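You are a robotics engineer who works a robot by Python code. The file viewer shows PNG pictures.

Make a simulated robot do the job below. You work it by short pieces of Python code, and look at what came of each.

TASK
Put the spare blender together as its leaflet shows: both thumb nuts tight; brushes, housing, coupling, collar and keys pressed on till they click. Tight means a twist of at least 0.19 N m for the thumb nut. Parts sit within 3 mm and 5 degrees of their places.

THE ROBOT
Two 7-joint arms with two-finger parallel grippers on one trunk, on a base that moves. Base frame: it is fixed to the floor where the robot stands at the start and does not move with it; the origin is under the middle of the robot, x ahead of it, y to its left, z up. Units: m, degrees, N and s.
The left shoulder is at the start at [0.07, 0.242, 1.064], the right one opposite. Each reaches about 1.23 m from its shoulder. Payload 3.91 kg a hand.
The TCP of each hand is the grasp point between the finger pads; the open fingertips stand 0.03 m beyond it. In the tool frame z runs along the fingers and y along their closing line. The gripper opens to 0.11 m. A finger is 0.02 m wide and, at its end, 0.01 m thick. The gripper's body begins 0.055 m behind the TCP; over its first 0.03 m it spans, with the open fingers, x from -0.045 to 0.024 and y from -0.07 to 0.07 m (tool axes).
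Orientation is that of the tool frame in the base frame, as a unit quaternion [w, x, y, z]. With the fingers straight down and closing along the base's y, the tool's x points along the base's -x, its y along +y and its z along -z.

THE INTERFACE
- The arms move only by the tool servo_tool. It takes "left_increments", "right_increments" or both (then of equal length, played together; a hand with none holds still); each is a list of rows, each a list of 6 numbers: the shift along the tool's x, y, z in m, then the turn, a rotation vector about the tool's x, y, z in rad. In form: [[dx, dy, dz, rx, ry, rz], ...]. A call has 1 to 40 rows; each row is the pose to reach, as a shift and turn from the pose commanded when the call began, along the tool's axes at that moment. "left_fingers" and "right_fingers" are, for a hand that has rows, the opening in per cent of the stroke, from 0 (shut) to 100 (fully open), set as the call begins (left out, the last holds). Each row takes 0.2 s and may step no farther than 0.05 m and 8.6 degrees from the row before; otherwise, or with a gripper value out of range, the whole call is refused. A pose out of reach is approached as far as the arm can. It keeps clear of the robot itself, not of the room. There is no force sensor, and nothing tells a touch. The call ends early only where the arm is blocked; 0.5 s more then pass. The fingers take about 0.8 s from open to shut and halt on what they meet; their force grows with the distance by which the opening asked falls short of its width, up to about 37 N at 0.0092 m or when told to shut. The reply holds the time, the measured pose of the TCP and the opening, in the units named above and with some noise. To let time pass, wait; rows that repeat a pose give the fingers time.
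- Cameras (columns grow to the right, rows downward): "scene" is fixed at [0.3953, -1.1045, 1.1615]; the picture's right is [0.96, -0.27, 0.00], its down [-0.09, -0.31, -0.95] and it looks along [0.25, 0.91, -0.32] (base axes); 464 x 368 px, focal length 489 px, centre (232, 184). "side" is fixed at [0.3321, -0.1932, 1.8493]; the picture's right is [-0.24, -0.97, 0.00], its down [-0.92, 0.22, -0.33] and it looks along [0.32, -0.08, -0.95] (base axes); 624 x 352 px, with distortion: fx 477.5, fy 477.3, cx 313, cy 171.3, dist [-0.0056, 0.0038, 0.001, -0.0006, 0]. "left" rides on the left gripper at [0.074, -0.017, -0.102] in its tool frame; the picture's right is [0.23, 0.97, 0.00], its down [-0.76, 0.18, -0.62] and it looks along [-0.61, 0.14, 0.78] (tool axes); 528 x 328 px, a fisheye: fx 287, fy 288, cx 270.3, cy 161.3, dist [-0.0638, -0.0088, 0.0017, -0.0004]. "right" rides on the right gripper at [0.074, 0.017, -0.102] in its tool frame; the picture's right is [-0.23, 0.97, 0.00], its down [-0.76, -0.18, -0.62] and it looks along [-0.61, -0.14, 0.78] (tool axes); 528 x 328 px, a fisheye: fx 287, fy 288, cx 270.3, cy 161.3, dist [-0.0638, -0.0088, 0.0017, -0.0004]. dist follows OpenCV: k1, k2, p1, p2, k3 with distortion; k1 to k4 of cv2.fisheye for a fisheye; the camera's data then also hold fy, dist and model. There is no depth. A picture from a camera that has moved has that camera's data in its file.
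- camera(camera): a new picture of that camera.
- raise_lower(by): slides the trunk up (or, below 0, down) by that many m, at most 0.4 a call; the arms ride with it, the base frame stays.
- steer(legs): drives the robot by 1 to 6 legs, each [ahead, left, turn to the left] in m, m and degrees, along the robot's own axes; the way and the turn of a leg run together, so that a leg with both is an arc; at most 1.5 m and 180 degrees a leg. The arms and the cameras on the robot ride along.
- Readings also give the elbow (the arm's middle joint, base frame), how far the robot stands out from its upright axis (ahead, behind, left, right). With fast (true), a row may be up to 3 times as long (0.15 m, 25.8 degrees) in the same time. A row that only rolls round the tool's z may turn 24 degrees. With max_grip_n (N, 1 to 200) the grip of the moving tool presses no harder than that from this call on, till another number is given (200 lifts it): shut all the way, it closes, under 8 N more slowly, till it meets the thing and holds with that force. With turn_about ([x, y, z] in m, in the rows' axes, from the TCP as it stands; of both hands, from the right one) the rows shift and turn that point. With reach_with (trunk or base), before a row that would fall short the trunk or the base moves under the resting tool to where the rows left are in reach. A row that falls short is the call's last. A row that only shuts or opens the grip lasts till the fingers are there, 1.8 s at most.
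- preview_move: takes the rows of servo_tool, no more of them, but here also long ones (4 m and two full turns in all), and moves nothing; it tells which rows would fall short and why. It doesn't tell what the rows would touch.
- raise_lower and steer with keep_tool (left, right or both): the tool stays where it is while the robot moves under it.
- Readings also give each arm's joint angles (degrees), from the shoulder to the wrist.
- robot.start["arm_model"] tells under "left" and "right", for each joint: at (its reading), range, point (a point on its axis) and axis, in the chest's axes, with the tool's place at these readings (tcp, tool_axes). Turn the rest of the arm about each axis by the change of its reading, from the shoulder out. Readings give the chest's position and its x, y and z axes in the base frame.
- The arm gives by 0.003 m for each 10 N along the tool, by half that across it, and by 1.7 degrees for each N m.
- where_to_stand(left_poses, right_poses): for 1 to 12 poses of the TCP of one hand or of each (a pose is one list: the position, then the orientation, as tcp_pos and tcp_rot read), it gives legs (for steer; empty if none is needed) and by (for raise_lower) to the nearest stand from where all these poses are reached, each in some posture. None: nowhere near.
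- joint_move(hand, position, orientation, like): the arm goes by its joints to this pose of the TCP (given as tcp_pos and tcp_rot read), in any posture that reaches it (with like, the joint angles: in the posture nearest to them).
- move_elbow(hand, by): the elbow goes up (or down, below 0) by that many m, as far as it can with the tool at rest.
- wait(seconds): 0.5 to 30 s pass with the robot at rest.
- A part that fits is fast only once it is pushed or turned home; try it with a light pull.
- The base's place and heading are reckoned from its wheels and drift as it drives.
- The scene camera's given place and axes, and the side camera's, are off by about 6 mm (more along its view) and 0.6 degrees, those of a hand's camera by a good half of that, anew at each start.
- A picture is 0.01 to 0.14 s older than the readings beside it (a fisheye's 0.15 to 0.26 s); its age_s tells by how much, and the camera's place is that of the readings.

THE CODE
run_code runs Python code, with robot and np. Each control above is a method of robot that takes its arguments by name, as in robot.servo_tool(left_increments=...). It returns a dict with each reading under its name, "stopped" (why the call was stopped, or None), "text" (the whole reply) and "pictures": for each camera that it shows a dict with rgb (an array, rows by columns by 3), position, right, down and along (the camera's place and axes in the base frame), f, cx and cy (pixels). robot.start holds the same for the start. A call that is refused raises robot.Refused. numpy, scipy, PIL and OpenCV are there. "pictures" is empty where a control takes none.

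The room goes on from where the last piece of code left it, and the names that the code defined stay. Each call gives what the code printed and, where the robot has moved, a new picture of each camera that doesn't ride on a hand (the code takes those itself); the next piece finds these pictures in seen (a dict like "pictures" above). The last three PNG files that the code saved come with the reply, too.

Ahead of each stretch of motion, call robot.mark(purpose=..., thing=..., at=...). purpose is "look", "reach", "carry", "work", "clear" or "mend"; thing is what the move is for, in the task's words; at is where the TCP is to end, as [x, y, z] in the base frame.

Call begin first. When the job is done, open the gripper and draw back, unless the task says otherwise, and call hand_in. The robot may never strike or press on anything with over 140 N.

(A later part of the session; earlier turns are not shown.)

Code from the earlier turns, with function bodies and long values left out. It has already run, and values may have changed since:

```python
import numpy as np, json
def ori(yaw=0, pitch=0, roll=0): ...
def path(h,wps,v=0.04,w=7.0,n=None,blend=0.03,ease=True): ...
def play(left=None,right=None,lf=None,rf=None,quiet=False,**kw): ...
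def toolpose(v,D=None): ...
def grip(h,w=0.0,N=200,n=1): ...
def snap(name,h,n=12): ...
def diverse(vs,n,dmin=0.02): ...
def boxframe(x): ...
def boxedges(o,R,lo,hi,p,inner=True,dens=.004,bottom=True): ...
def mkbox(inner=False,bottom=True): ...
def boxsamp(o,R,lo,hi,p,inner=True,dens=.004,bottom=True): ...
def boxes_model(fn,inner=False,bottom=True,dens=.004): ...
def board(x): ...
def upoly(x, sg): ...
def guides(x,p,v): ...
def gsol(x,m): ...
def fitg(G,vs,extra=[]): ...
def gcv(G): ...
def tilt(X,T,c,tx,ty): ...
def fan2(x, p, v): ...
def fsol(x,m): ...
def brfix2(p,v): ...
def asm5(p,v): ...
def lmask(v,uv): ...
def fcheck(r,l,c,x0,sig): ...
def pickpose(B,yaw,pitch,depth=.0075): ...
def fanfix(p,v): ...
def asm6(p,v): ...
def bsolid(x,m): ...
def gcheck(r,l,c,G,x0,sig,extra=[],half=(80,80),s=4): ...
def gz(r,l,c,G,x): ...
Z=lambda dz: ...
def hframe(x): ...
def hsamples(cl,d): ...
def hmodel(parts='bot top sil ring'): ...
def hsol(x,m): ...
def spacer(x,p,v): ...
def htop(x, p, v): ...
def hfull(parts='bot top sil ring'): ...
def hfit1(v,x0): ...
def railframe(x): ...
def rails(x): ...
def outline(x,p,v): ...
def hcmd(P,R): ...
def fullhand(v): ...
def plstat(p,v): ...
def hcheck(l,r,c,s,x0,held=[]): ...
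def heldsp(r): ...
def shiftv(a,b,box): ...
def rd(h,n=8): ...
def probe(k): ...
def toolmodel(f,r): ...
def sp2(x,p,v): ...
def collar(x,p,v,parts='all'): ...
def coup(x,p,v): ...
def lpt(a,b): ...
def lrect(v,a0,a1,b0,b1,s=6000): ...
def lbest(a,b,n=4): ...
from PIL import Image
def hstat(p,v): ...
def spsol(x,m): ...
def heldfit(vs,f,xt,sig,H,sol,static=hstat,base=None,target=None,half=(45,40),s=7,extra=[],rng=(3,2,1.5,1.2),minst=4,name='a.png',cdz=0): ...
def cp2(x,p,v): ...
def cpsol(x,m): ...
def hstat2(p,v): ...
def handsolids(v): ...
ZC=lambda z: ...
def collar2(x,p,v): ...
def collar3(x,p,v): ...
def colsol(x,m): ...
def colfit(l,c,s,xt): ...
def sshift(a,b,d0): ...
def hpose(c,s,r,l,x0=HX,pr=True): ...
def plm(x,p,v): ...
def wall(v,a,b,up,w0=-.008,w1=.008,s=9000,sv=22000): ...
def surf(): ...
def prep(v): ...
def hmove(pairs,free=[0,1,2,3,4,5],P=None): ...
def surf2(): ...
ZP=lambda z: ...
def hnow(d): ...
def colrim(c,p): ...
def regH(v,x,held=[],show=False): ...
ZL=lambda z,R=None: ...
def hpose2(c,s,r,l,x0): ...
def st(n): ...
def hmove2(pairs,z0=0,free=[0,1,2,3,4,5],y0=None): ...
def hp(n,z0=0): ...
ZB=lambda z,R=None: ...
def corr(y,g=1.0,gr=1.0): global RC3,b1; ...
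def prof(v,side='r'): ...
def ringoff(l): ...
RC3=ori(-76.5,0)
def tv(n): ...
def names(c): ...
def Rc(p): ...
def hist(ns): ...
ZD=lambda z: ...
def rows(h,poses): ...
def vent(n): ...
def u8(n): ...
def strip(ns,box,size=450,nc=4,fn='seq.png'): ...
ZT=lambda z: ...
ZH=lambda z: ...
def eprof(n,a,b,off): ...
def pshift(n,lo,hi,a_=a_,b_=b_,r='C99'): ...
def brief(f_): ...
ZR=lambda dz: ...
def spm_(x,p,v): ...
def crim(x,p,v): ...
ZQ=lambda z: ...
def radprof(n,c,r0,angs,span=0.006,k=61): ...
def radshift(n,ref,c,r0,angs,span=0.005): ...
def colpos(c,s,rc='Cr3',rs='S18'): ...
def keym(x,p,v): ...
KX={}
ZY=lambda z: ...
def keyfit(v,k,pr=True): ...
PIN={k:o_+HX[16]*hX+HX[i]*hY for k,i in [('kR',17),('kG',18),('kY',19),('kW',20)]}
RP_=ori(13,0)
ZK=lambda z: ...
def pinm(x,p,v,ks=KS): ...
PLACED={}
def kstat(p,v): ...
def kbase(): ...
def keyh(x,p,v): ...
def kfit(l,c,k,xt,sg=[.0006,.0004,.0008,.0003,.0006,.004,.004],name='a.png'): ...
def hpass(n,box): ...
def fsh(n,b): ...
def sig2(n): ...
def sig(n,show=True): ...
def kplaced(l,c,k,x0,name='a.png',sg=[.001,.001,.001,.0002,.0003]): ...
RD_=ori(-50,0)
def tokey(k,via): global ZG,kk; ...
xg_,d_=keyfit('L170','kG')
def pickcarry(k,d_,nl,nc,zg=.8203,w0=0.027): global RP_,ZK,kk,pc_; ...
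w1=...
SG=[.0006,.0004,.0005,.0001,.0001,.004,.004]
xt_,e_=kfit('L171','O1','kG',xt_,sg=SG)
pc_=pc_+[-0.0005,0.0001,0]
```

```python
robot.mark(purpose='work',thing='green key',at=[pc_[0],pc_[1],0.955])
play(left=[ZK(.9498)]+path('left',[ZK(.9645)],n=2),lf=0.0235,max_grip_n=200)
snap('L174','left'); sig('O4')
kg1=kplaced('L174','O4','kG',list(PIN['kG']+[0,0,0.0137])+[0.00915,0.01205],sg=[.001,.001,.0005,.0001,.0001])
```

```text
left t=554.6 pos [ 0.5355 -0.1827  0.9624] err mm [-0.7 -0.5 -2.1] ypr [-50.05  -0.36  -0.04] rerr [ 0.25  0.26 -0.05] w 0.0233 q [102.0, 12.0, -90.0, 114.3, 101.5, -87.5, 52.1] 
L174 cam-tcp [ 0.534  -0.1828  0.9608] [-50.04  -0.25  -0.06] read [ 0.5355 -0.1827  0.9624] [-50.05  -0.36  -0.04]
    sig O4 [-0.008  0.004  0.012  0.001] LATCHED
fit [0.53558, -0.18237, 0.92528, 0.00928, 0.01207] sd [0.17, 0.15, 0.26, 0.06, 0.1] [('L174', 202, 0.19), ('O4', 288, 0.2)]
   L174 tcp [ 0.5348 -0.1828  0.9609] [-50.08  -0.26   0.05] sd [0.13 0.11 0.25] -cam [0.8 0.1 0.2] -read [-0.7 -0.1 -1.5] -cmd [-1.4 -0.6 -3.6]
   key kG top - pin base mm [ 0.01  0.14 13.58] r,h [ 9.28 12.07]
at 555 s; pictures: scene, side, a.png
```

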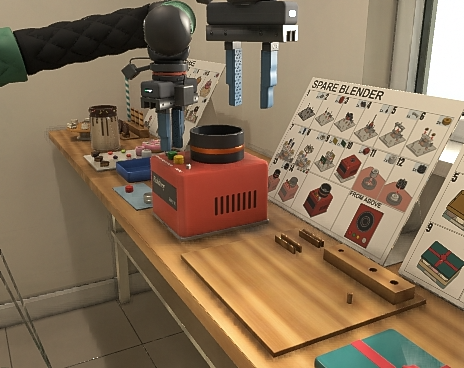

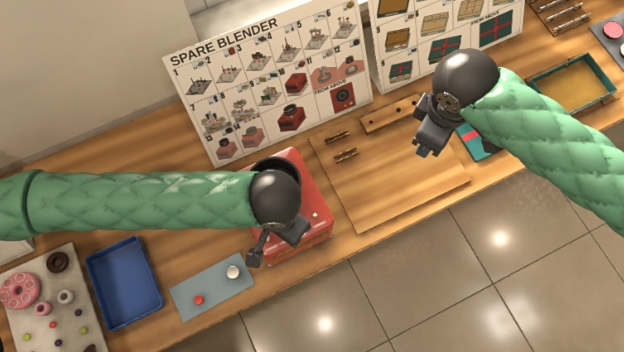

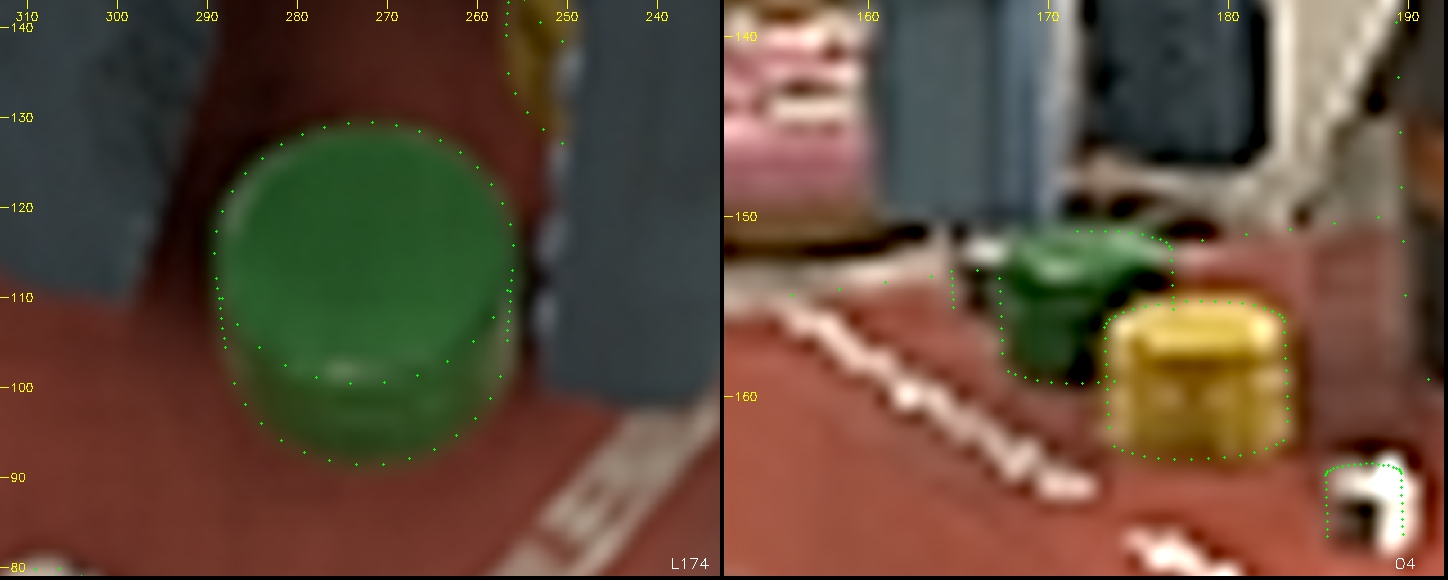

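```python
play(left=[ZK(.9645),ZK(.9635)]+path('left',[ZK(.952)],n=6,ease=False),lf=0.003)
snap('L175','left'); sig('O5')
play(left=[ZK(.957),ZK(.972),ZK(.972)])
snap('L176','left'); sig('O6')
kg2=kplaced('L176','O6','kG',list(PIN['kG']+[0,0,0.0128])+[0.00928,0.01205],sg=[.001,.001,.001,.0001,.0001])
strip(['O4','O5','O6'],(155,135,195,170),size=600,nc=3,fn='b.png')
```

```text
left t=556.6 pos [ 0.5362 -0.1807  0.956 ] err mm [0.  1.5 4. ] ypr [-50.16  -0.15   0.06] rerr [ 0.15  0.06 -0.16] w 0.0028 q [102.3, 12.0, -90.8, 114.3, 101.3, -86.6, 52.0] 
L175 cam-tcp [ 0.5341 -0.183   0.9551] [-50.02  -0.01   0.07] read [ 0.5362 -0.1807  0.956 ] [-50.16  -0.15   0.06]
    sig O5 [-0.01   0.005  0.004 -0.001] LATCHED
left t=557.5 pos [ 0.5341 -0.1825  0.9706] err mm [-2.1 -0.3 -1.4] ypr [-49.8   -0.1    0.21] rerr [ 0.21 -0.1   0.2 ] w 0.0028 q [103.1, 12.0, -89.8, 114.0, 102.4, -87.5, 51.9] 
L176 cam-tcp [ 0.5339 -0.1821  0.9692] [-49.94  -0.14   0.07] read [ 0.5341 -0.1825  0.9706] [-49.8   -0.1    0.21]
    sig O6 [-0.007  0.005  0.006 -0.003] LATCHED
fit [0.53583, -0.18259, 0.92438, 0.00935, 0.01208] sd [0.19, 0.19, 0.27, 0.09, 0.1] [('L176', 202, 0.19), ('O6', 308, 0.2)]
   L176 tcp [ 0.5352 -0.1827  0.97  ] [-49.95  -0.06   0.25] sd [0.12 0.12 0.18] -cam [ 1.3 -0.6  0.7] -read [ 1.1 -0.2 -0.6] -cmd [-1.  -0.5 -2. ]
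   key kG top - pin base mm [ 0.26 -0.08 12.68] r,h [ 9.35 12.08]
at 557 s; pictures: scene, side, a.png, b.png
```

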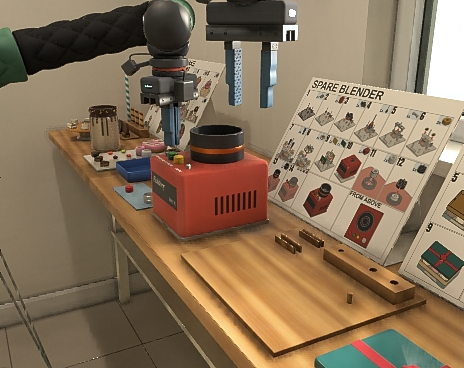

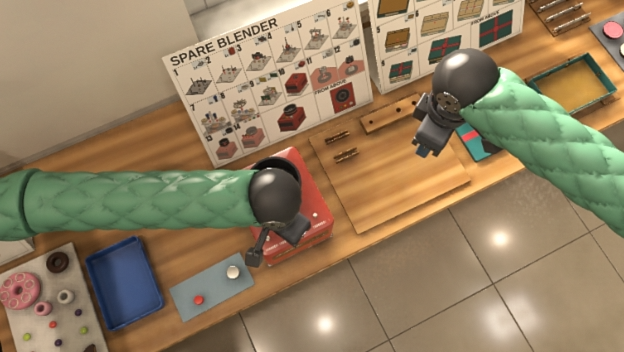

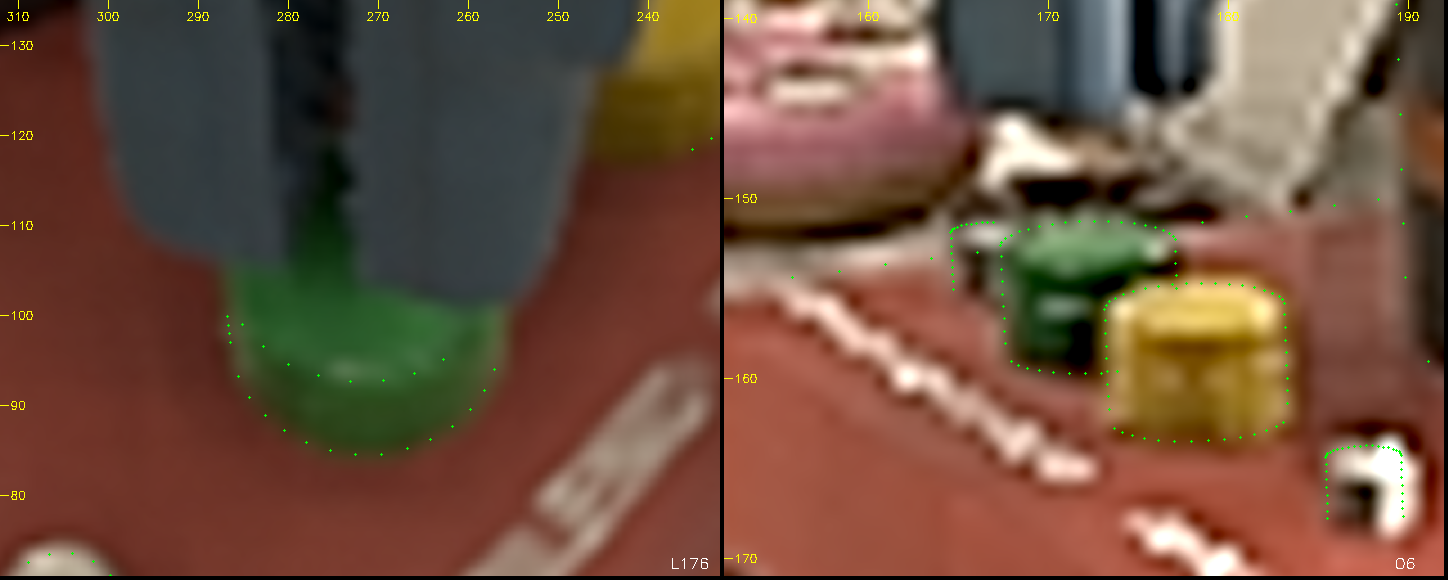

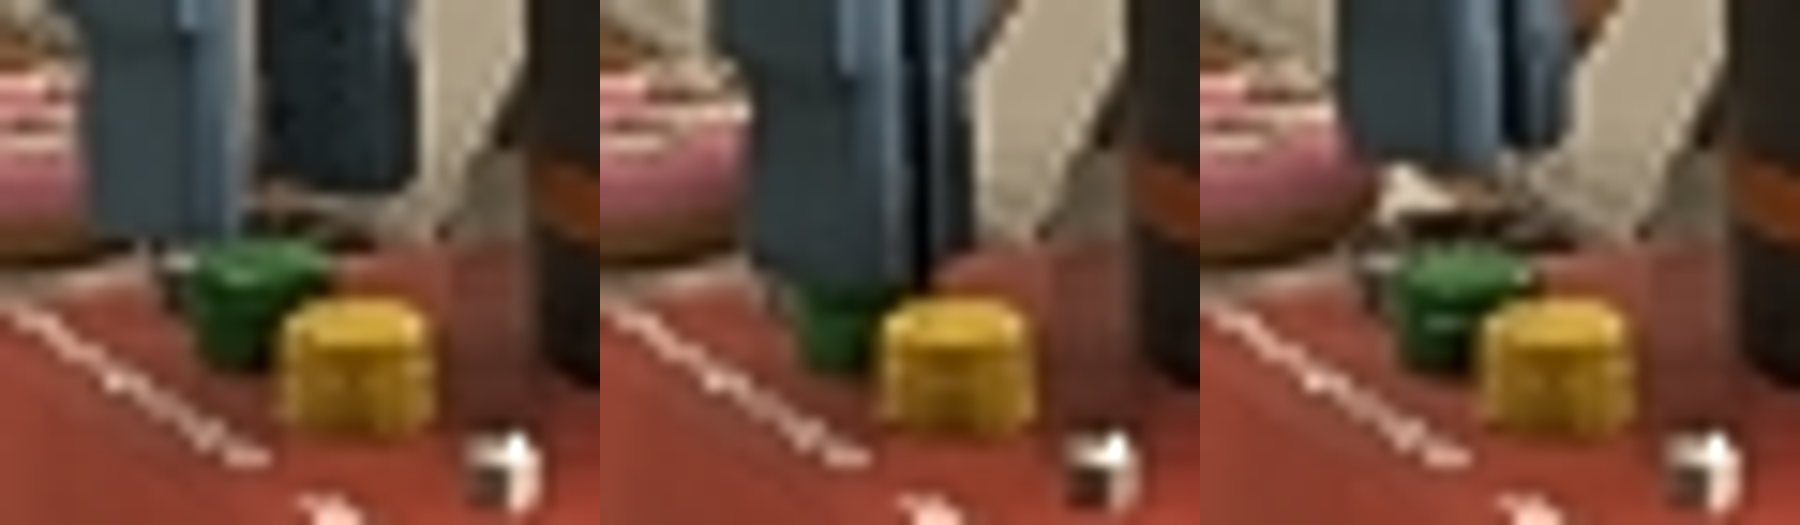

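```python
PLACED['kG']=kg2.copy()
robot.mark(purpose='reach',thing='red key',at=[KX['kR'][0],KX['kR'][1],0.82])
w1=tokey('kR',[(np.array([0.518,-0.15,0.985]),RD_),(np.array([0.47,-0.02,0.955]),RD_)])
play(left=w1+[w1[-1]],lf=0.032)
snap('L177','left'); sig('P0'); snap('SP0','side')
xr_,d_=keyfit('L177','kR')
```

```text
left t=559.6 pos [0.4605 0.0235 0.8443] err mm [-1.1  0.5 -1.7] ypr [-49.8   -0.2    0.16] rerr [0.26 0.01 0.2 ] w 0.032 q [95.2, 34.3, -98.0, 138.4, 88.8, -83.6, 54.0] 
L177 cam-tcp [0.4589 0.0228 0.8442] [-49.99  -0.22   0.14] read [0.4605 0.0235 0.8443] [-49.8   -0.2    0.16]
    sig P0 [-0.008  0.007 -0.016 -0.002] LATCHED
fit [0.45803, 0.02256, 0.79658, 0.00903, 0.01205] sd [0.33, 0.25, 0.79, 0.07, 0.42] [('L177', 62, 0.11)]
   key in tool mm [ 0.2  -0.98 47.57] world [ -0.91  -0.26 -47.57]
at 560 s; pictures: scene, side, a.png
```

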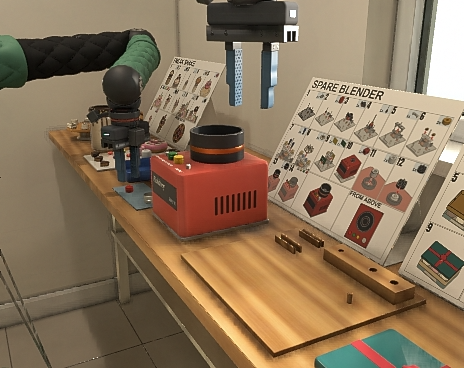

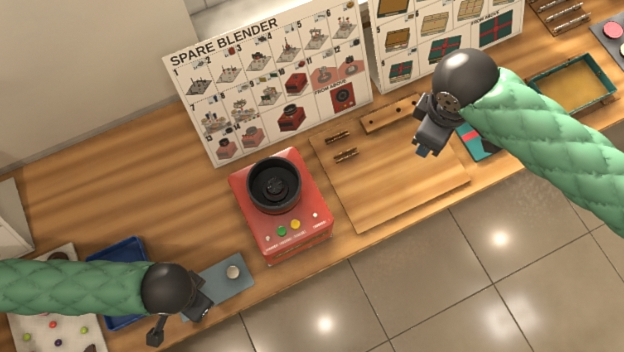

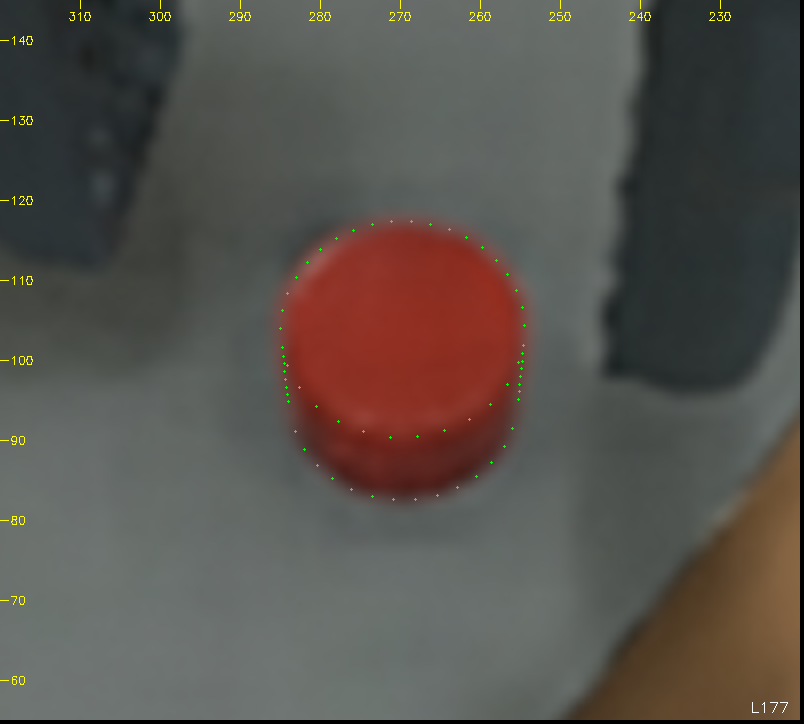

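```python
xt_=pickcarry('kR',d_,'L178','P1')
robot.mark(purpose='carry',thing='red key',at=[pc_[0],pc_[1],0.948])
w1=path('left',[ZG(.87),(np.array([0.475,-0.03,0.972]),RD_),(np.array([0.517,-0.135,0.978]),RD_),ZK(.975),ZK(.960)],v=0.04,w=8,blend=0.02)
play(left=w1+[ZK(.960)])
snap('L178','left'); sig('P1')
xt_[3:5]=[0.0092,0.012]
xt2,e_=kfit('L178','P1','kR',xt_,sg=[.0003,.0003,.0003,.0001,.0001,.004,.004])
```

```text
left t=560.9 pos [0.4611 0.0244 0.8195] err mm [ 0.1  1.6 -0.8] ypr [-49.95  -0.2    0.16] rerr [0.26 0.01 0.05] w 0.0269 q [93.2, 33.9, -99.7, 138.2, 85.6, -83.0, 54.4] 
left t=562.0 pos [0.4595 0.0215 0.8174] err mm [-1.5 -1.3 -2.9] ypr [-50.05  -0.1   -0.05] rerr [ 0.05  0.1  -0.05] w 0.0182 q [93.1, 33.9, -99.7, 138.2, 85.3, -82.9, 54.4] 
L178g cam-tcp [0.4598 0.0223 0.8184] [-49.95  -0.12   0.08] read [0.4595 0.0215 0.8174] [-50.05  -0.1   -0.05]
fit [0.46011, 0.0225, 0.79661, 0.00907, 0.01178] sd [0.44, 0.33, 0.78, 0.13, 0.45] [('L178g', 22, 0.08)]
   key in tool mm [-0.12  0.31 21.76] world [  0.3    0.16 -21.76]
left t=564.4 pos [ 0.529  -0.1537  0.9574] err mm [-0.4 -0.4 -2.6] ypr [-49.9   -0.3    0.11] rerr [0.3  0.11 0.1 ] w 0.0182 q [102.3, 15.0, -90.5, 117.6, 101.4, -86.9, 52.3] 
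L178 cam-tcp [ 0.5293 -0.1538  0.9582] [-50.02  -0.12   0.03] read [ 0.529  -0.1537  0.9574] [-49.9   -0.3    0.11]
    sig P1 [-0.007  0.007  0.012  0.002] LATCHED
fit [-0.00037, 0.00039, 0.02177, 0.00919, 0.01198, -0.00018, -0.00039] sd [0.16, 0.2, 0.23, 0.07, 0.1, 3.98, 3.95] [('L178', 135, 0.19), ('P1', 340, 0.22)]
   L178 tcp [ 0.5285 -0.1539  0.9584] [-50.04  -0.23   0.18] sd [0.18 0.22 0.36] -cam [-0.8 -0.2  0.3] -read [-0.5 -0.2  1. ] -cmd [-0.9 -0.7 -1.6]
top [ 0.529  -0.1539  0.9367] bottom [ 0.529  -0.1538  0.9247] axis deg [ 0.   -0.27]
bottom - target mm [ 0.23 -0.43 12.99]
at 564 s; pictures: scene, side, a.png
```

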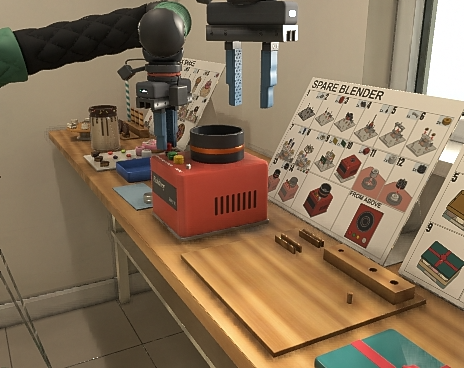

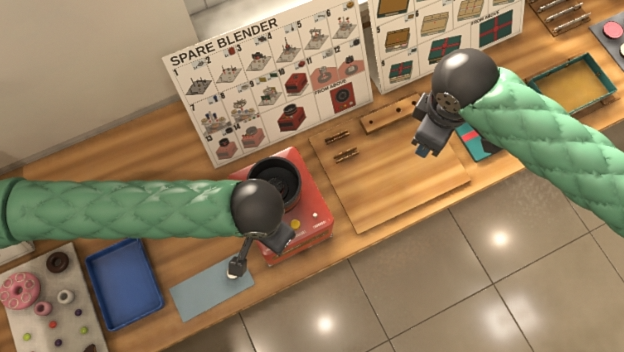

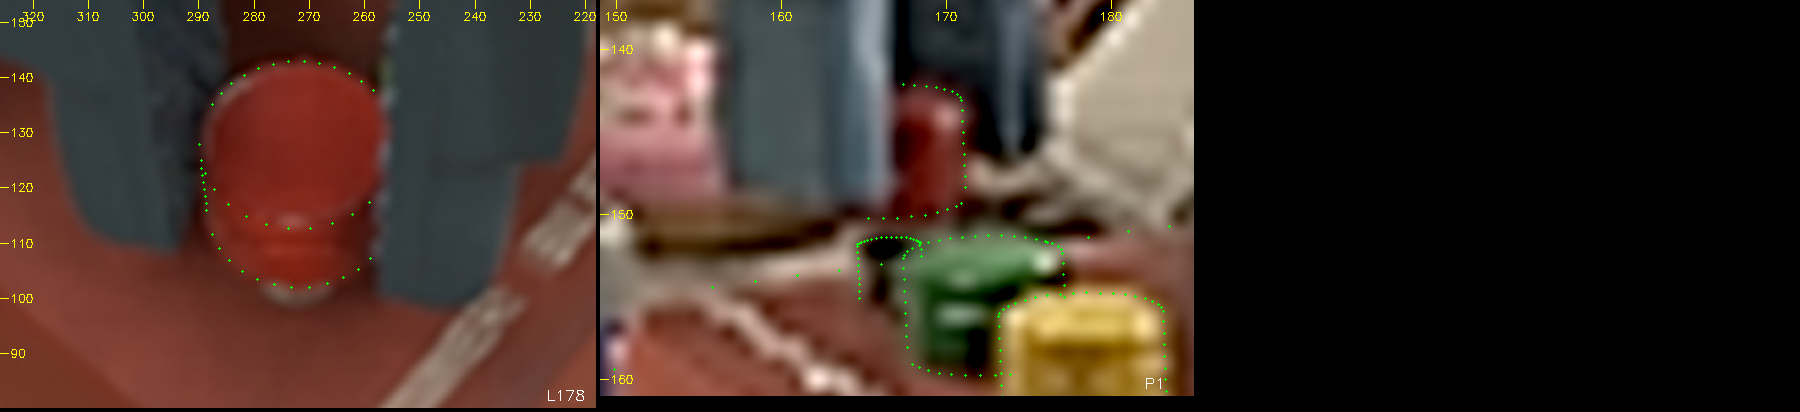

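```python
pc_=pc_+[0.0,0.0001,0]
play(left=path('left',[ZK(.9495)],n=5)+[ZK(.9495)],max_grip_n=1.5)
snap('L179','left'); sig('P2')
xt3,e_=kfit('L179','P2','kR',xt2,sg=[.0004,.0003,.0004,.0001,.0001,.004,.004])
```

```text
left t=565.7 pos [ 0.5281 -0.1523  0.9483] err mm [-1.3  0.9 -1.2] ypr [-49.9   -0.2    0.16] rerr [0.26 0.01 0.1 ] w 0.0183 q [101.7, 14.9, -91.1, 117.8, 100.6, -86.5, 52.5] 
L179 cam-tcp [ 0.5273 -0.1543  0.948 ] [-49.96  -0.24   0.07] read [ 0.5281 -0.1523  0.9483] [-49.9   -0.2    0.16]
    sig P2 [-0.008  0.003  0.01  -0.006] LATCHED
fit [-0.00036, 0.00031, 0.02183, 0.0092, 0.01198, -0.00075, -0.00051] sd [0.2, 0.21, 0.3, 0.08, 0.1, 3.99, 3.96] [('L179', 133, 0.19), ('P2', 312, 0.21)]
   L179 tcp [ 0.5287 -0.1534  0.9487] [-50.01  -0.18   0.25] sd [0.17 0.22 0.35] -cam [1.3 1.  0.7] -read [ 0.6 -1.1  0.4] -cmd [-0.7 -0.2 -0.8]
top [ 0.5292 -0.1533  0.9269] bottom [ 0.5292 -0.1533  0.9149] axis deg [-0.06 -0.25]
bottom - target mm [0.38 0.09 3.18]
at 566 s; pictures: scene, side, a.png
```

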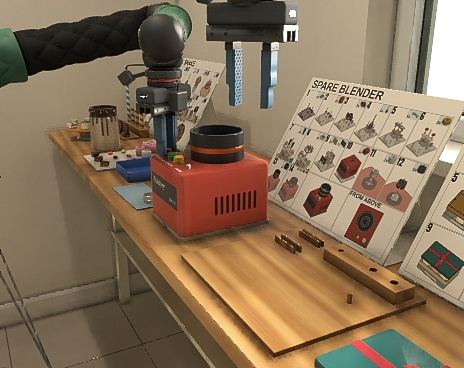

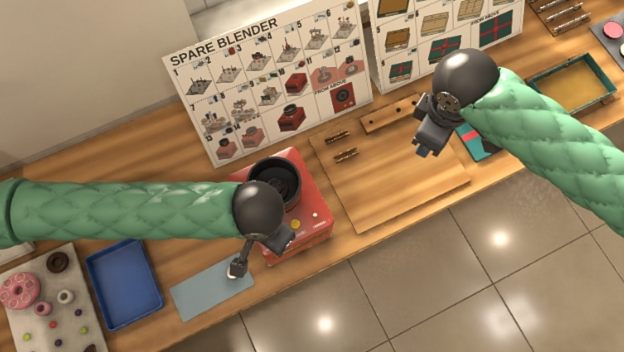

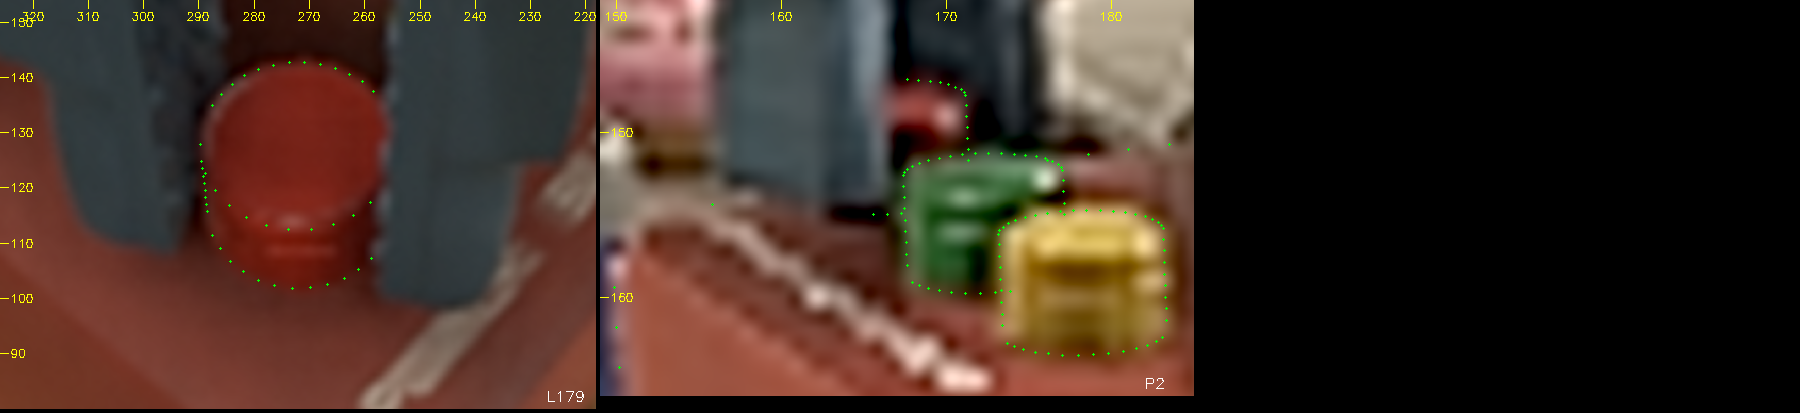

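```python
pc_=pc_+[-0.0002,-0.0003,0]
play(left=[ZK(.948)]*2)
snap('L180','left'); sig('P3')
xt3,e_=kfit('L180','P3','kR',xt2,sg=[.0004,.0003,.0004,.0001,.0001,.004,.004])
```

```text
left t=566.5 pos [ 0.5291 -0.1537  0.9467] err mm [-0.1 -0.2 -1.3] ypr [-50.05  -0.51   0.01] rerr [ 0.4   0.32 -0.05] w 0.0184 q [101.7, 14.8, -91.1, 117.7, 100.6, -86.6, 52.4] 
L180 cam-tcp [ 0.528  -0.1538  0.9469] [-50.03  -0.28   0.11] read [ 0.5291 -0.1537  0.9467] [-50.05  -0.51   0.01]
    sig P3 [-0.008  0.01   0.007 -0.001] LATCHED
fit [-0.00022, 0.00032, 0.02157, 0.0092, 0.01197, -0.00058, -0.00068] sd [0.19, 0.19, 0.29, 0.07, 0.1, 3.98, 3.95] [('L180', 133, 0.18), ('P3', 310, 0.2)]
   L180 tcp [ 0.5284 -0.1536  0.9475] [-50.09  -0.35   0.22] sd [0.17 0.22 0.34] -cam [0.4 0.1 0.6] -read [-0.7  0.1  0.8] -cmd [-0.8 -0.2 -0.5]
top [ 0.5288 -0.1535  0.9259] bottom [ 0.5288 -0.1534  0.9139] axis deg [ 0.06 -0.35]
bottom - target mm [-0.05 -0.02  2.24]
at 567 s; pictures: scene, side, a.png
```

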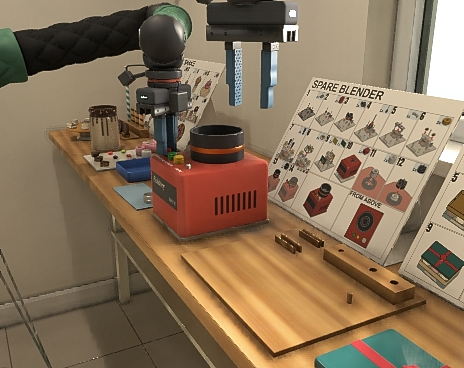

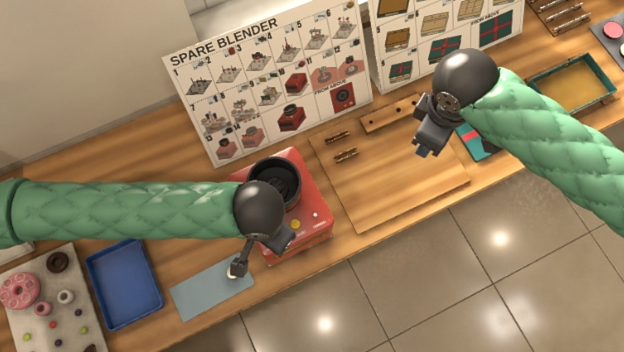

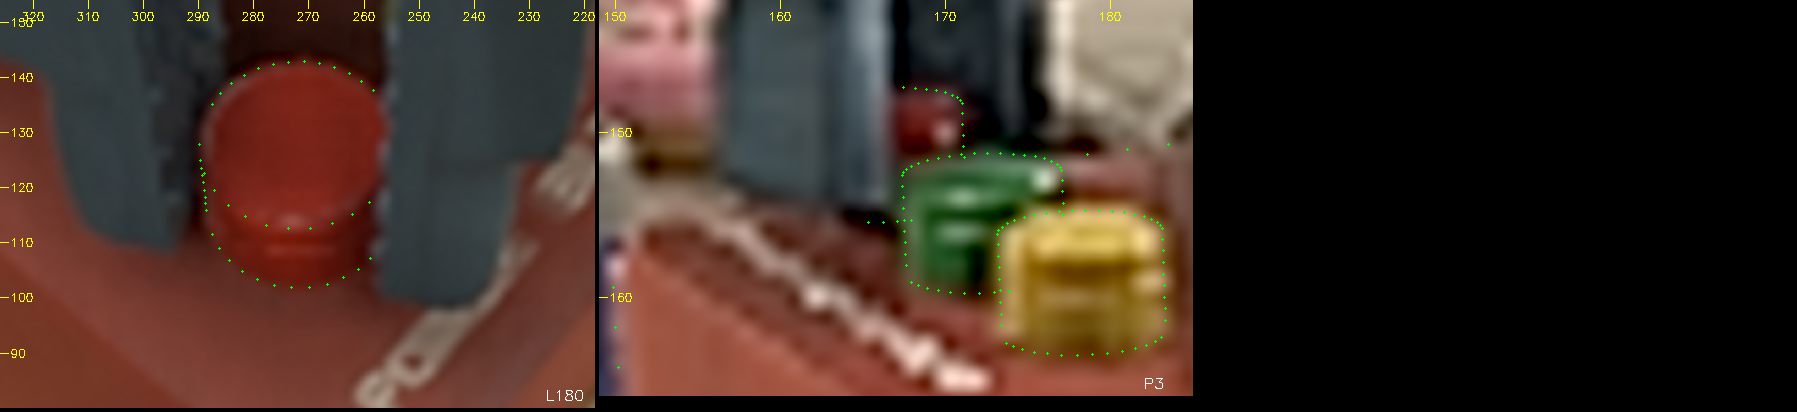

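```python
robot.mark(purpose='work',thing='red key',at=[pc_[0],pc_[1],0.955])
play(left=[ZK(.948)]+path('left',[ZK(.9645)],n=2),lf=0.0235,max_grip_n=200)
snap('L181','left'); sig('P4')
kr1=kplaced('L181','P4','kR',list(PIN['kR']+[0,0,0.0137])+[0.00925,0.01205],sg=[.001,.001,.0005,.0001,.0001])
```

```text
left t=567.5 pos [ 0.5283 -0.154   0.9633] err mm [-0.9 -0.5 -1.2] ypr [-50.16   0.1    0.05] rerr [-0.05 -0.1  -0.16] w 0.0234 q [102.5, 15.0, -90.0, 117.6, 101.5, -87.2, 52.4] 
L181 cam-tcp [ 0.5284 -0.1544  0.9626] [-49.98   0.15   0.17] read [ 0.5283 -0.154   0.9633] [-50.16   0.1    0.05]
    sig P4 [-0.007  0.006  0.013 -0.004] LATCHED
fit [0.52883, -0.15305, 0.92548, 0.00938, 0.01204] sd [0.2, 0.19, 0.3, 0.06, 0.1] [('L181', 177, 0.18), ('P4', 319, 0.21)]
   L181 tcp [ 0.5277 -0.1546  0.961 ] [-50.08   0.11   0.29] sd [0.18 0.18 0.3 ] -cam [-0.7 -0.3 -1.6] -read [-0.6 -0.6 -2.3] -cmd [-1.5 -1.2 -3.5]
   key kR top - pin base mm [ 0.02  0.31 13.78] r,h [ 9.38 12.04]
at 568 s; pictures: scene, side, a.png
```

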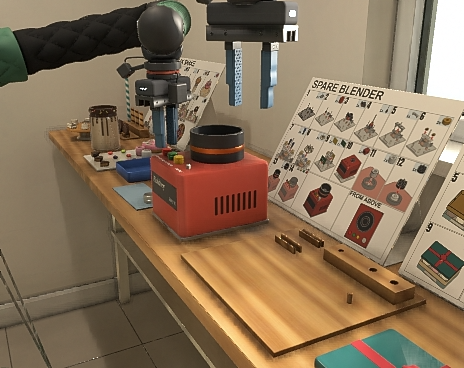

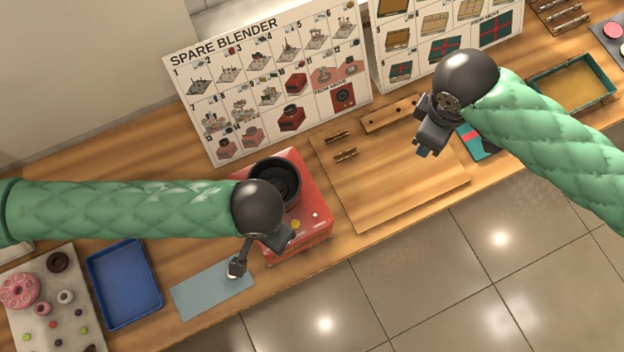

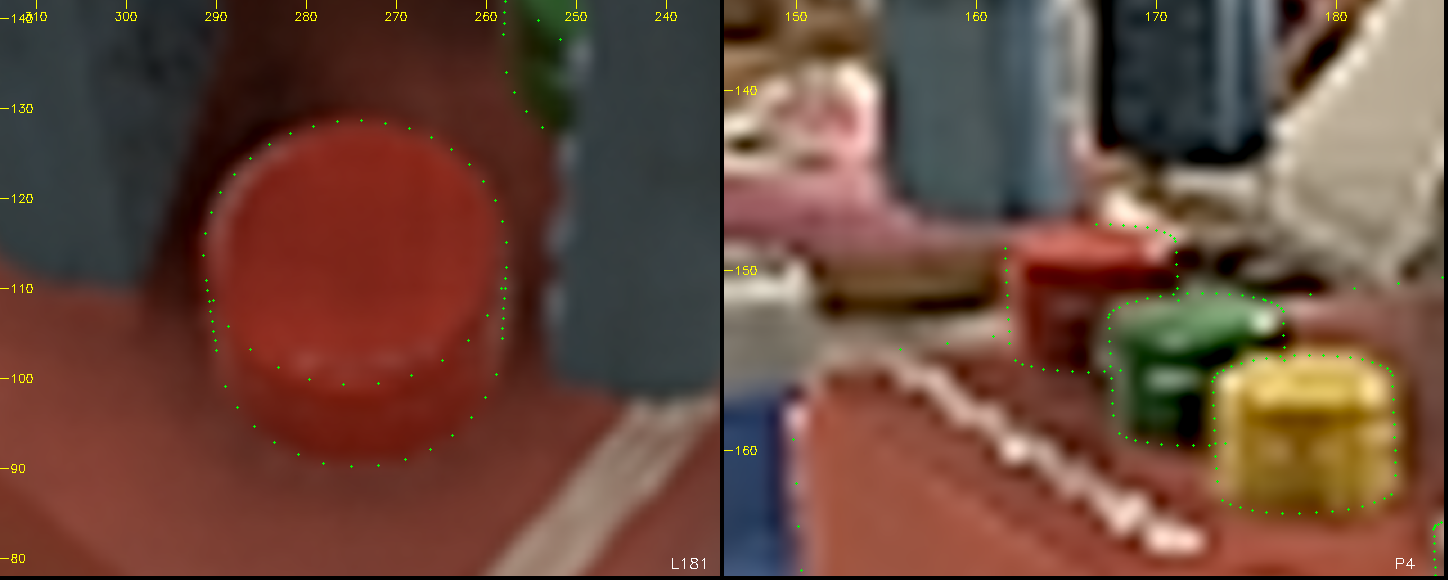

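```python
pc_=pc_+[0.0005,0.0006,0]
play(left=[ZK(.9645),ZK(.9635)]+path('left',[ZK(.952)],n=6,ease=False),lf=0.003)
snap('L182','left'); sig('P5')
play(left=[ZK(.957),ZK(.972),ZK(.972)])
snap('L183','left'); sig('P6')
kr2=kplaced('L183','P6','kR',list(PIN['kR']+[0,0,0.0128])+[0.00935,0.01205],sg=[.001,.001,.001,.0001,.0001])
strip(['P4','P5','P6'],(150,132,190,167),size=600,nc=3,fn='b.png')
```

```text
left t=569.6 pos [ 0.5295 -0.1534  0.9559] err mm [-0.2 -0.5  3.9] ypr [-50.16   0.1    0.05] rerr [-0.05 -0.1  -0.16] w 0.0029 q [101.9, 15.0, -90.5, 117.7, 100.7, -86.9, 52.4] 
L182 cam-tcp [ 0.5288 -0.1541  0.9551] [-50.02   0.15   0.22] read [ 0.5295 -0.1534  0.9559] [-50.16   0.1    0.05]
    sig P5 [-0.029  0.046 -0.002  0.05 ] off
left t=570.6 pos [ 0.5288 -0.1516  0.9702] err mm [-0.9  1.3 -1.8] ypr [-50.16  -0.     0.  ] rerr [ 0.    0.   -0.16] w 0.0029 q [102.6, 15.1, -89.4, 117.4, 102.0, -87.8, 52.1] 
L183 cam-tcp [ 0.5282 -0.1537  0.9704] [-49.98   0.02   0.09] read [ 0.5288 -0.1516  0.9702] [-50.16  -0.     0.  ]
    sig P6 [-0.026  0.049  0.006  0.052] off
fit [0.52977, -0.15335, 0.92325, 0.00936, 0.01205] sd [0.21, 0.23, 0.27, 0.09, 0.1] [('L183', 197, 0.17), ('P6', 325, 0.2)]
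   L183 tcp [ 0.5287 -0.1527  0.971 ] [-50.11   0.01   0.2 ] sd [0.15 0.19 0.21] -cam [0.5 0.9 0.6] -read [-0.1 -1.1  0.8] -cmd [-1.   0.1 -1. ]
   key kR top - pin base mm [ 0.96  0.02 11.55] r,h [ 9.36 12.05]
at 571 s; pictures: scene, side, a.png, b.png
```

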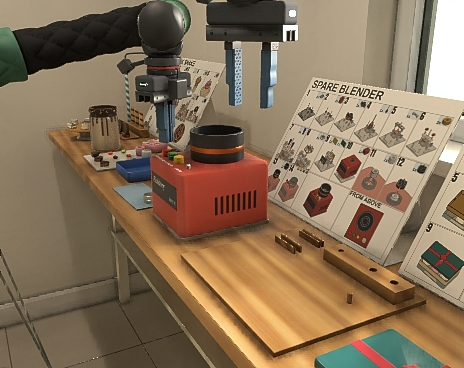

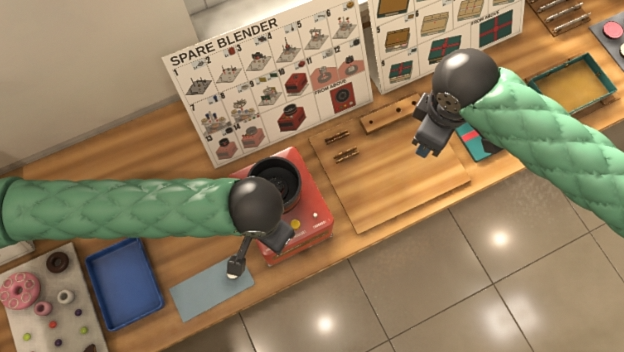

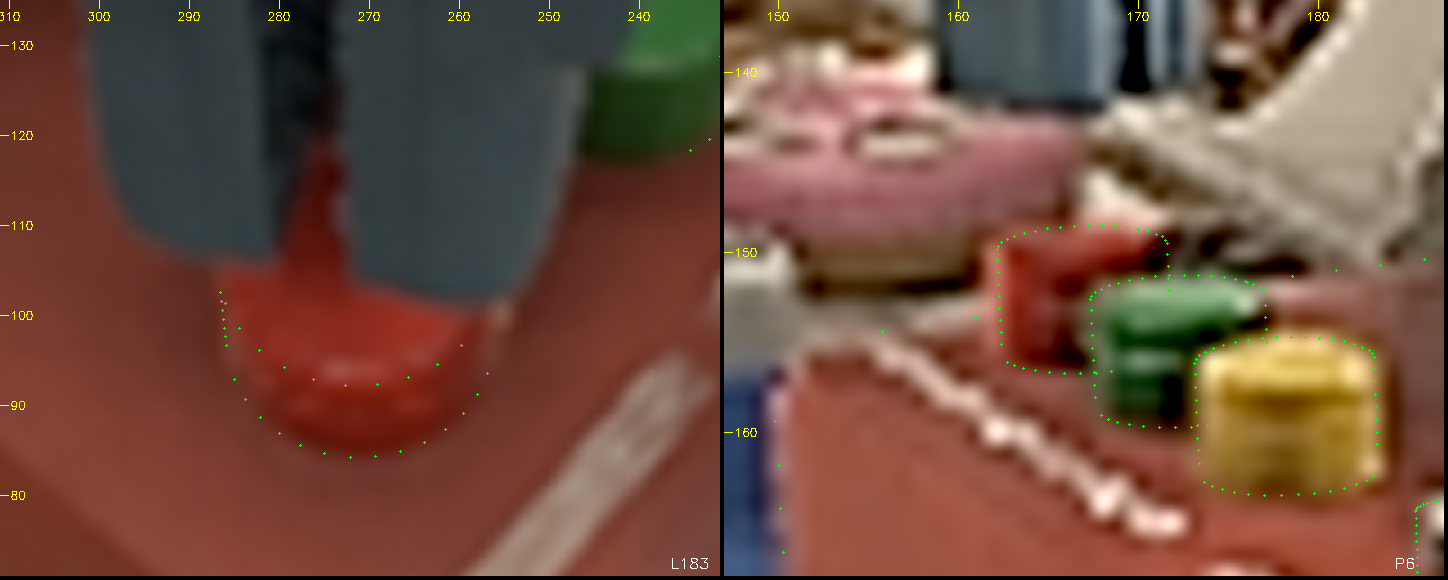

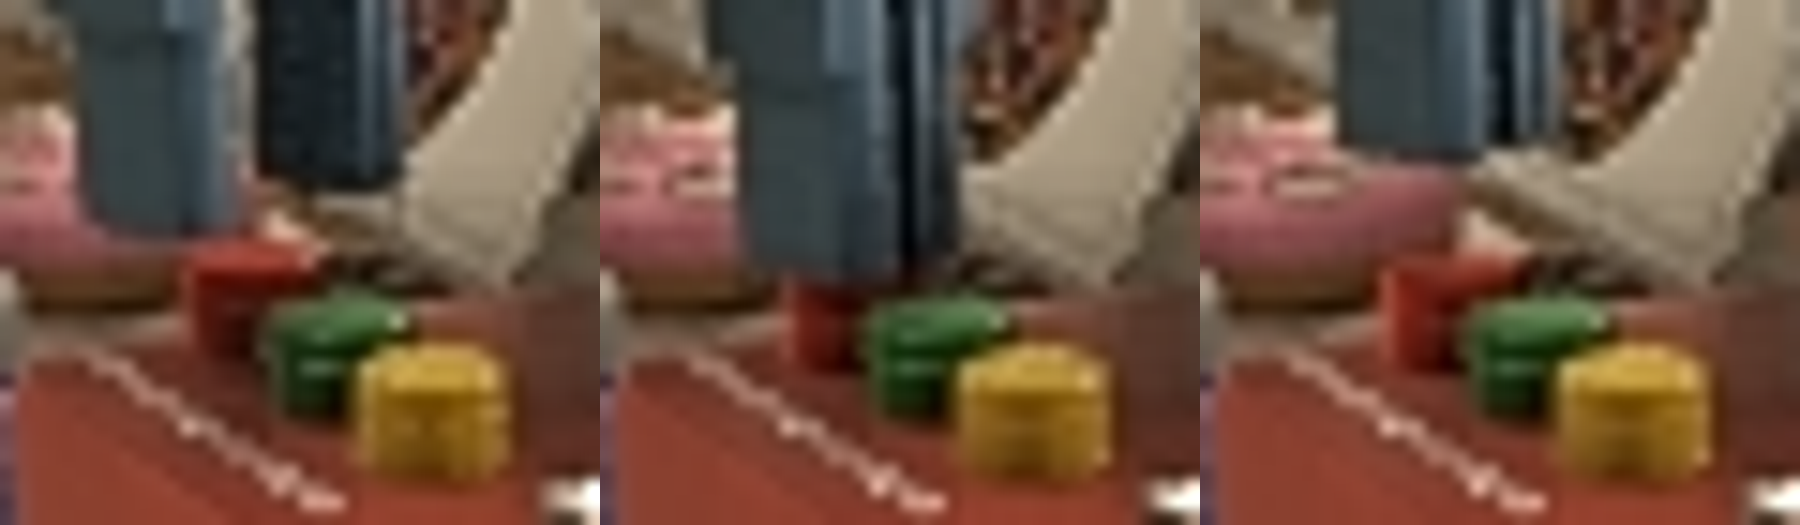

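```python
PLACED['kR']=np.r_[PIN['kR']+[0.0002,0,0.0126],0.00935,0.01205]
RD_=RC3
robot.mark(purpose='reach',thing='speed knob',at=[KX['kW'][0],KX['kW'][1],0.82])
w1=tokey('kW',[(np.array([0.517,-0.115,0.985]),ori(-62,0)),(np.array([0.502,-0.059,0.96]),RD_)])
play(left=w1+[w1[-1]],lf=0.04)
snap('L184','left'); sig('Q0'); snap('SQ0','side')
KX['kW'][2:5]=[0.8018,0.0131,0.0172]
xw_,d_=keyfit('L184','kW')
Image.fromarray(u8('L184')).resize((1320,820),Image.BICUBIC).save('b.png')
```

```text
left t=572.9 pos [ 0.5005 -0.0593  0.8502] err mm [-1.1  0.1 -1.8] ypr [-76.44  -0.02  -0.16] rerr [-0.02  0.16  0.06] w 0.0399 q [94.5, 24.9, -95.6, 128.8, 90.5, -84.4, 27.3] 
L184 cam-tcp [ 0.5013 -0.0593  0.8504] [-76.39   0.1   -0.07] read [ 0.5005 -0.0593  0.8502] [-76.44  -0.02  -0.16]
    sig Q0 [-0.026  0.047 -0.01   0.051] off
fit [0.49901, -0.05888, 0.80186, 0.01337, 0.0174] sd [0.21, 0.38, 0.78, 0.12, 0.69] [('L184', 53, 0.28)]
   key in tool mm [ 1.05 -2.02 48.55] world [ -2.25   0.44 -48.56]
at 573 s; pictures: scene, side, a.png, b.png
```

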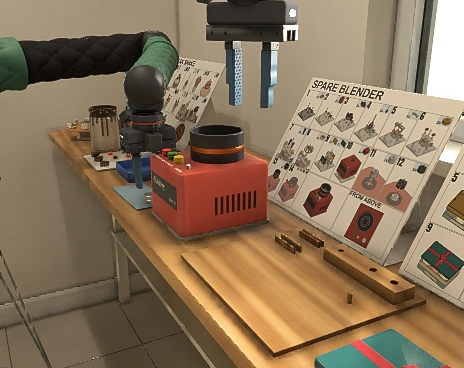

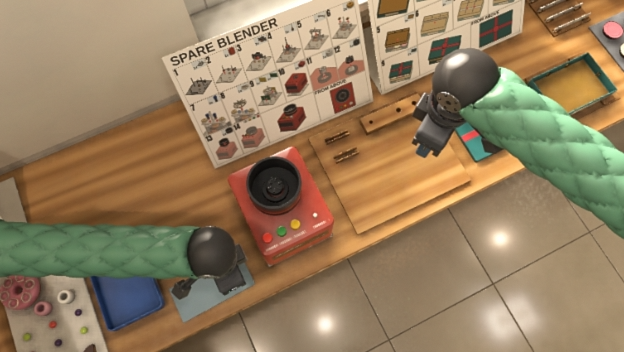

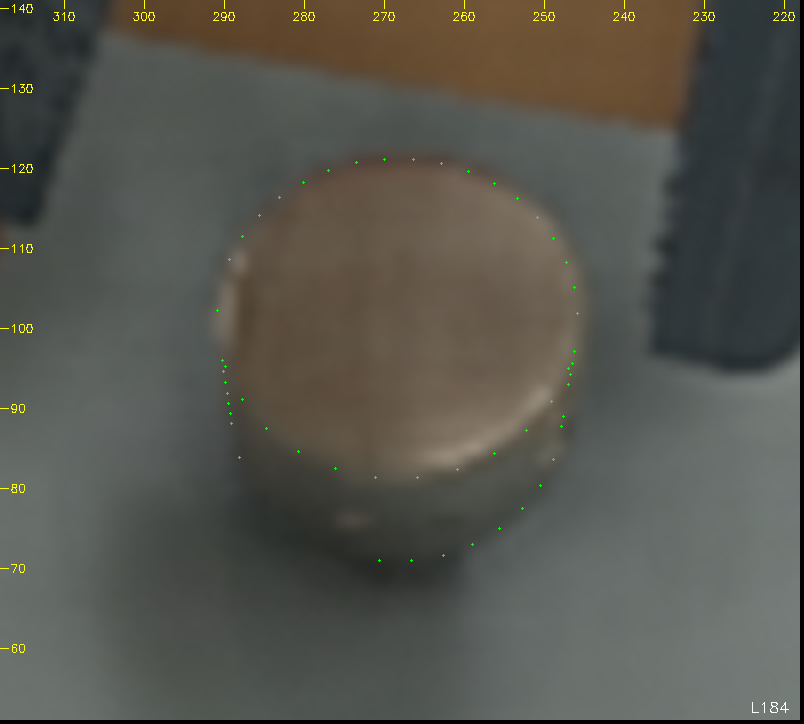

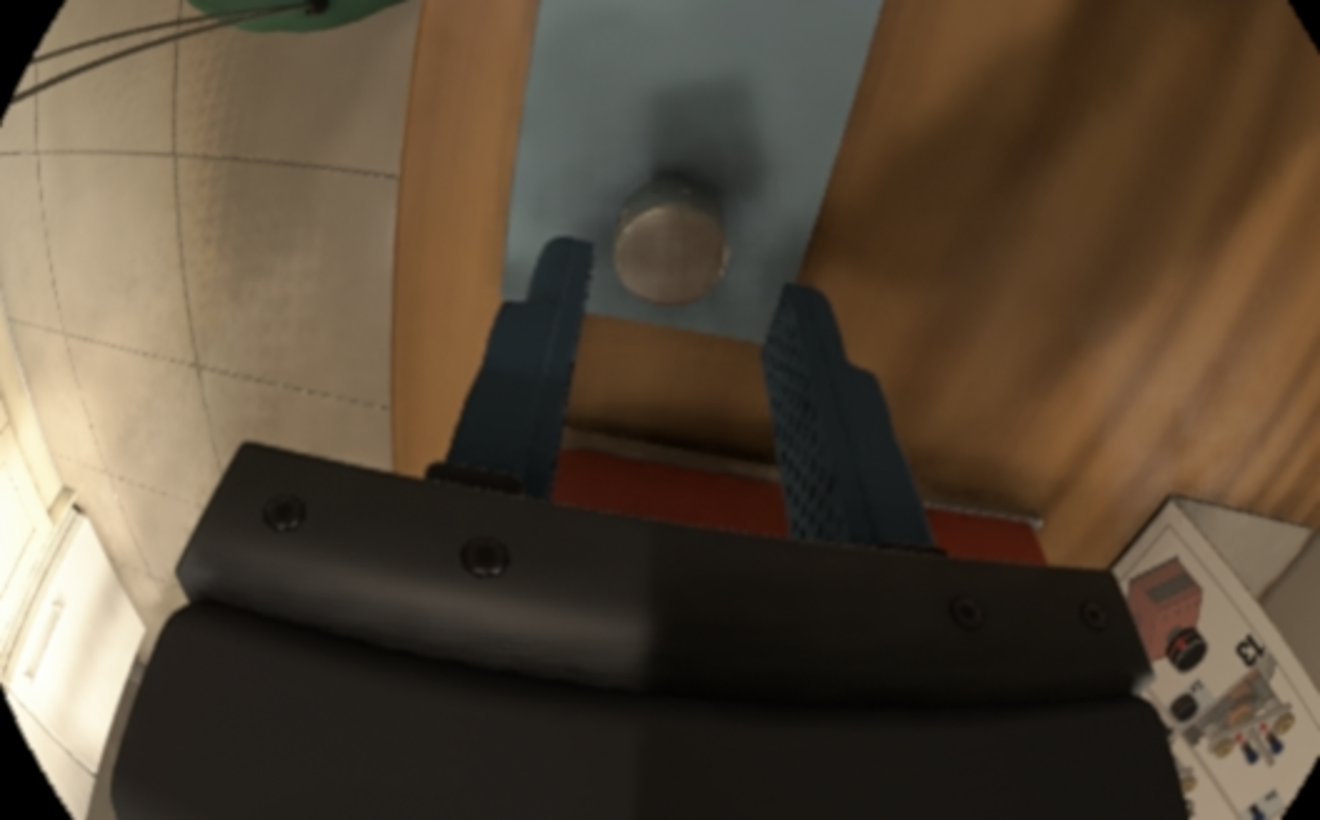

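```python
xt_=pickcarry('kW',d_,'L185','Q1',zg=.8205,w0=0.035)
robot.mark(purpose='carry',thing='speed knob',at=[pc_[0],pc_[1],0.948])
w1=path('left',[ZG(.98),(np.array([0.532,-0.24,0.985]),RD_),ZK(.977),ZK(.960)],v=0.04,w=8,blend=0.022)
play(left=w1+[ZK(.960)])
snap('L185','left'); sig('Q1')
xt2,e_=kfit('L185','Q1','kW',xt_,sg=[.0005,.0003,.0005,.0002,.0005,.004,.004])
```

```text
left t=574.0 pos [ 0.4988 -0.0581  0.8189] err mm [-1.3  1.  -1.6] ypr [-76.44  -0.02  -0.16] rerr [-0.02  0.16  0.06] w 0.0348 q [92.4, 24.7, -97.5, 128.8, 87.3, -83.5, 27.7] 
left t=575.3 pos [ 0.4986 -0.0577  0.8186] err mm [-1.5  1.4 -1.9] ypr [-76.44  -0.09  -0.07] rerr [0.07 0.09 0.06] w 0.0273 q [92.3, 24.7, -97.5, 128.8, 87.2, -83.6, 27.8] 
L185g cam-tcp [ 0.4992 -0.0582  0.8188] [-76.4   -0.11   0.  ] read [ 0.4986 -0.0577  0.8186] [-76.44  -0.09  -0.07]
fit [0.49923, -0.05888, 0.80191, 0.01334, 0.0177] sd [0.35, 0.47, 0.77, 0.16, 0.59] [('L185g', 24, 0.18)]
   key in tool mm [-0.65 -0.11 16.85] world [  0.04  -0.63 -16.85]
left t=578.3 pos [ 0.5532 -0.2533  0.9577] err mm [ 0.2  0.4 -2.3] ypr [-76.44  -0.16   0.02] rerr [0.16 0.02 0.06] w 0.0273 q [100.7, 4.6, -89.2, 105.6, 100.3, -88.6, 24.5] 
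L185 cam-tcp [ 0.553  -0.2538  0.9575] [-76.37  -0.16  -0.05] read [ 0.5532 -0.2533  0.9577] [-76.44  -0.16   0.02]
    sig Q1 [-0.027  0.046  0.014  0.072] off
fit [-0.00063, 0.00017, 0.01738, 0.01337, 0.01791, 0.00054, 0.00068] sd [0.18, 0.15, 0.27, 0.09, 0.29, 3.92, 3.9] [('L185', 118, 0.16), ('Q1', 260, 0.2)]
   L185 tcp [ 0.5529 -0.2533  0.9573] [-76.41  -0.18  -0.01] sd [0.11 0.09 0.27] -cam [-0.2  0.5 -0.2] -read [-0.3 -0.  -0.4] -cmd [-0.1  0.3 -2.7]
top [ 0.5532 -0.2539  0.9399] bottom [ 0.5532 -0.2538  0.922 ] axis deg [ 0.03 -0.23]
bottom - target mm [ 0.94  0.52 10.34]
at 578 s; pictures: scene, side, a.png
```

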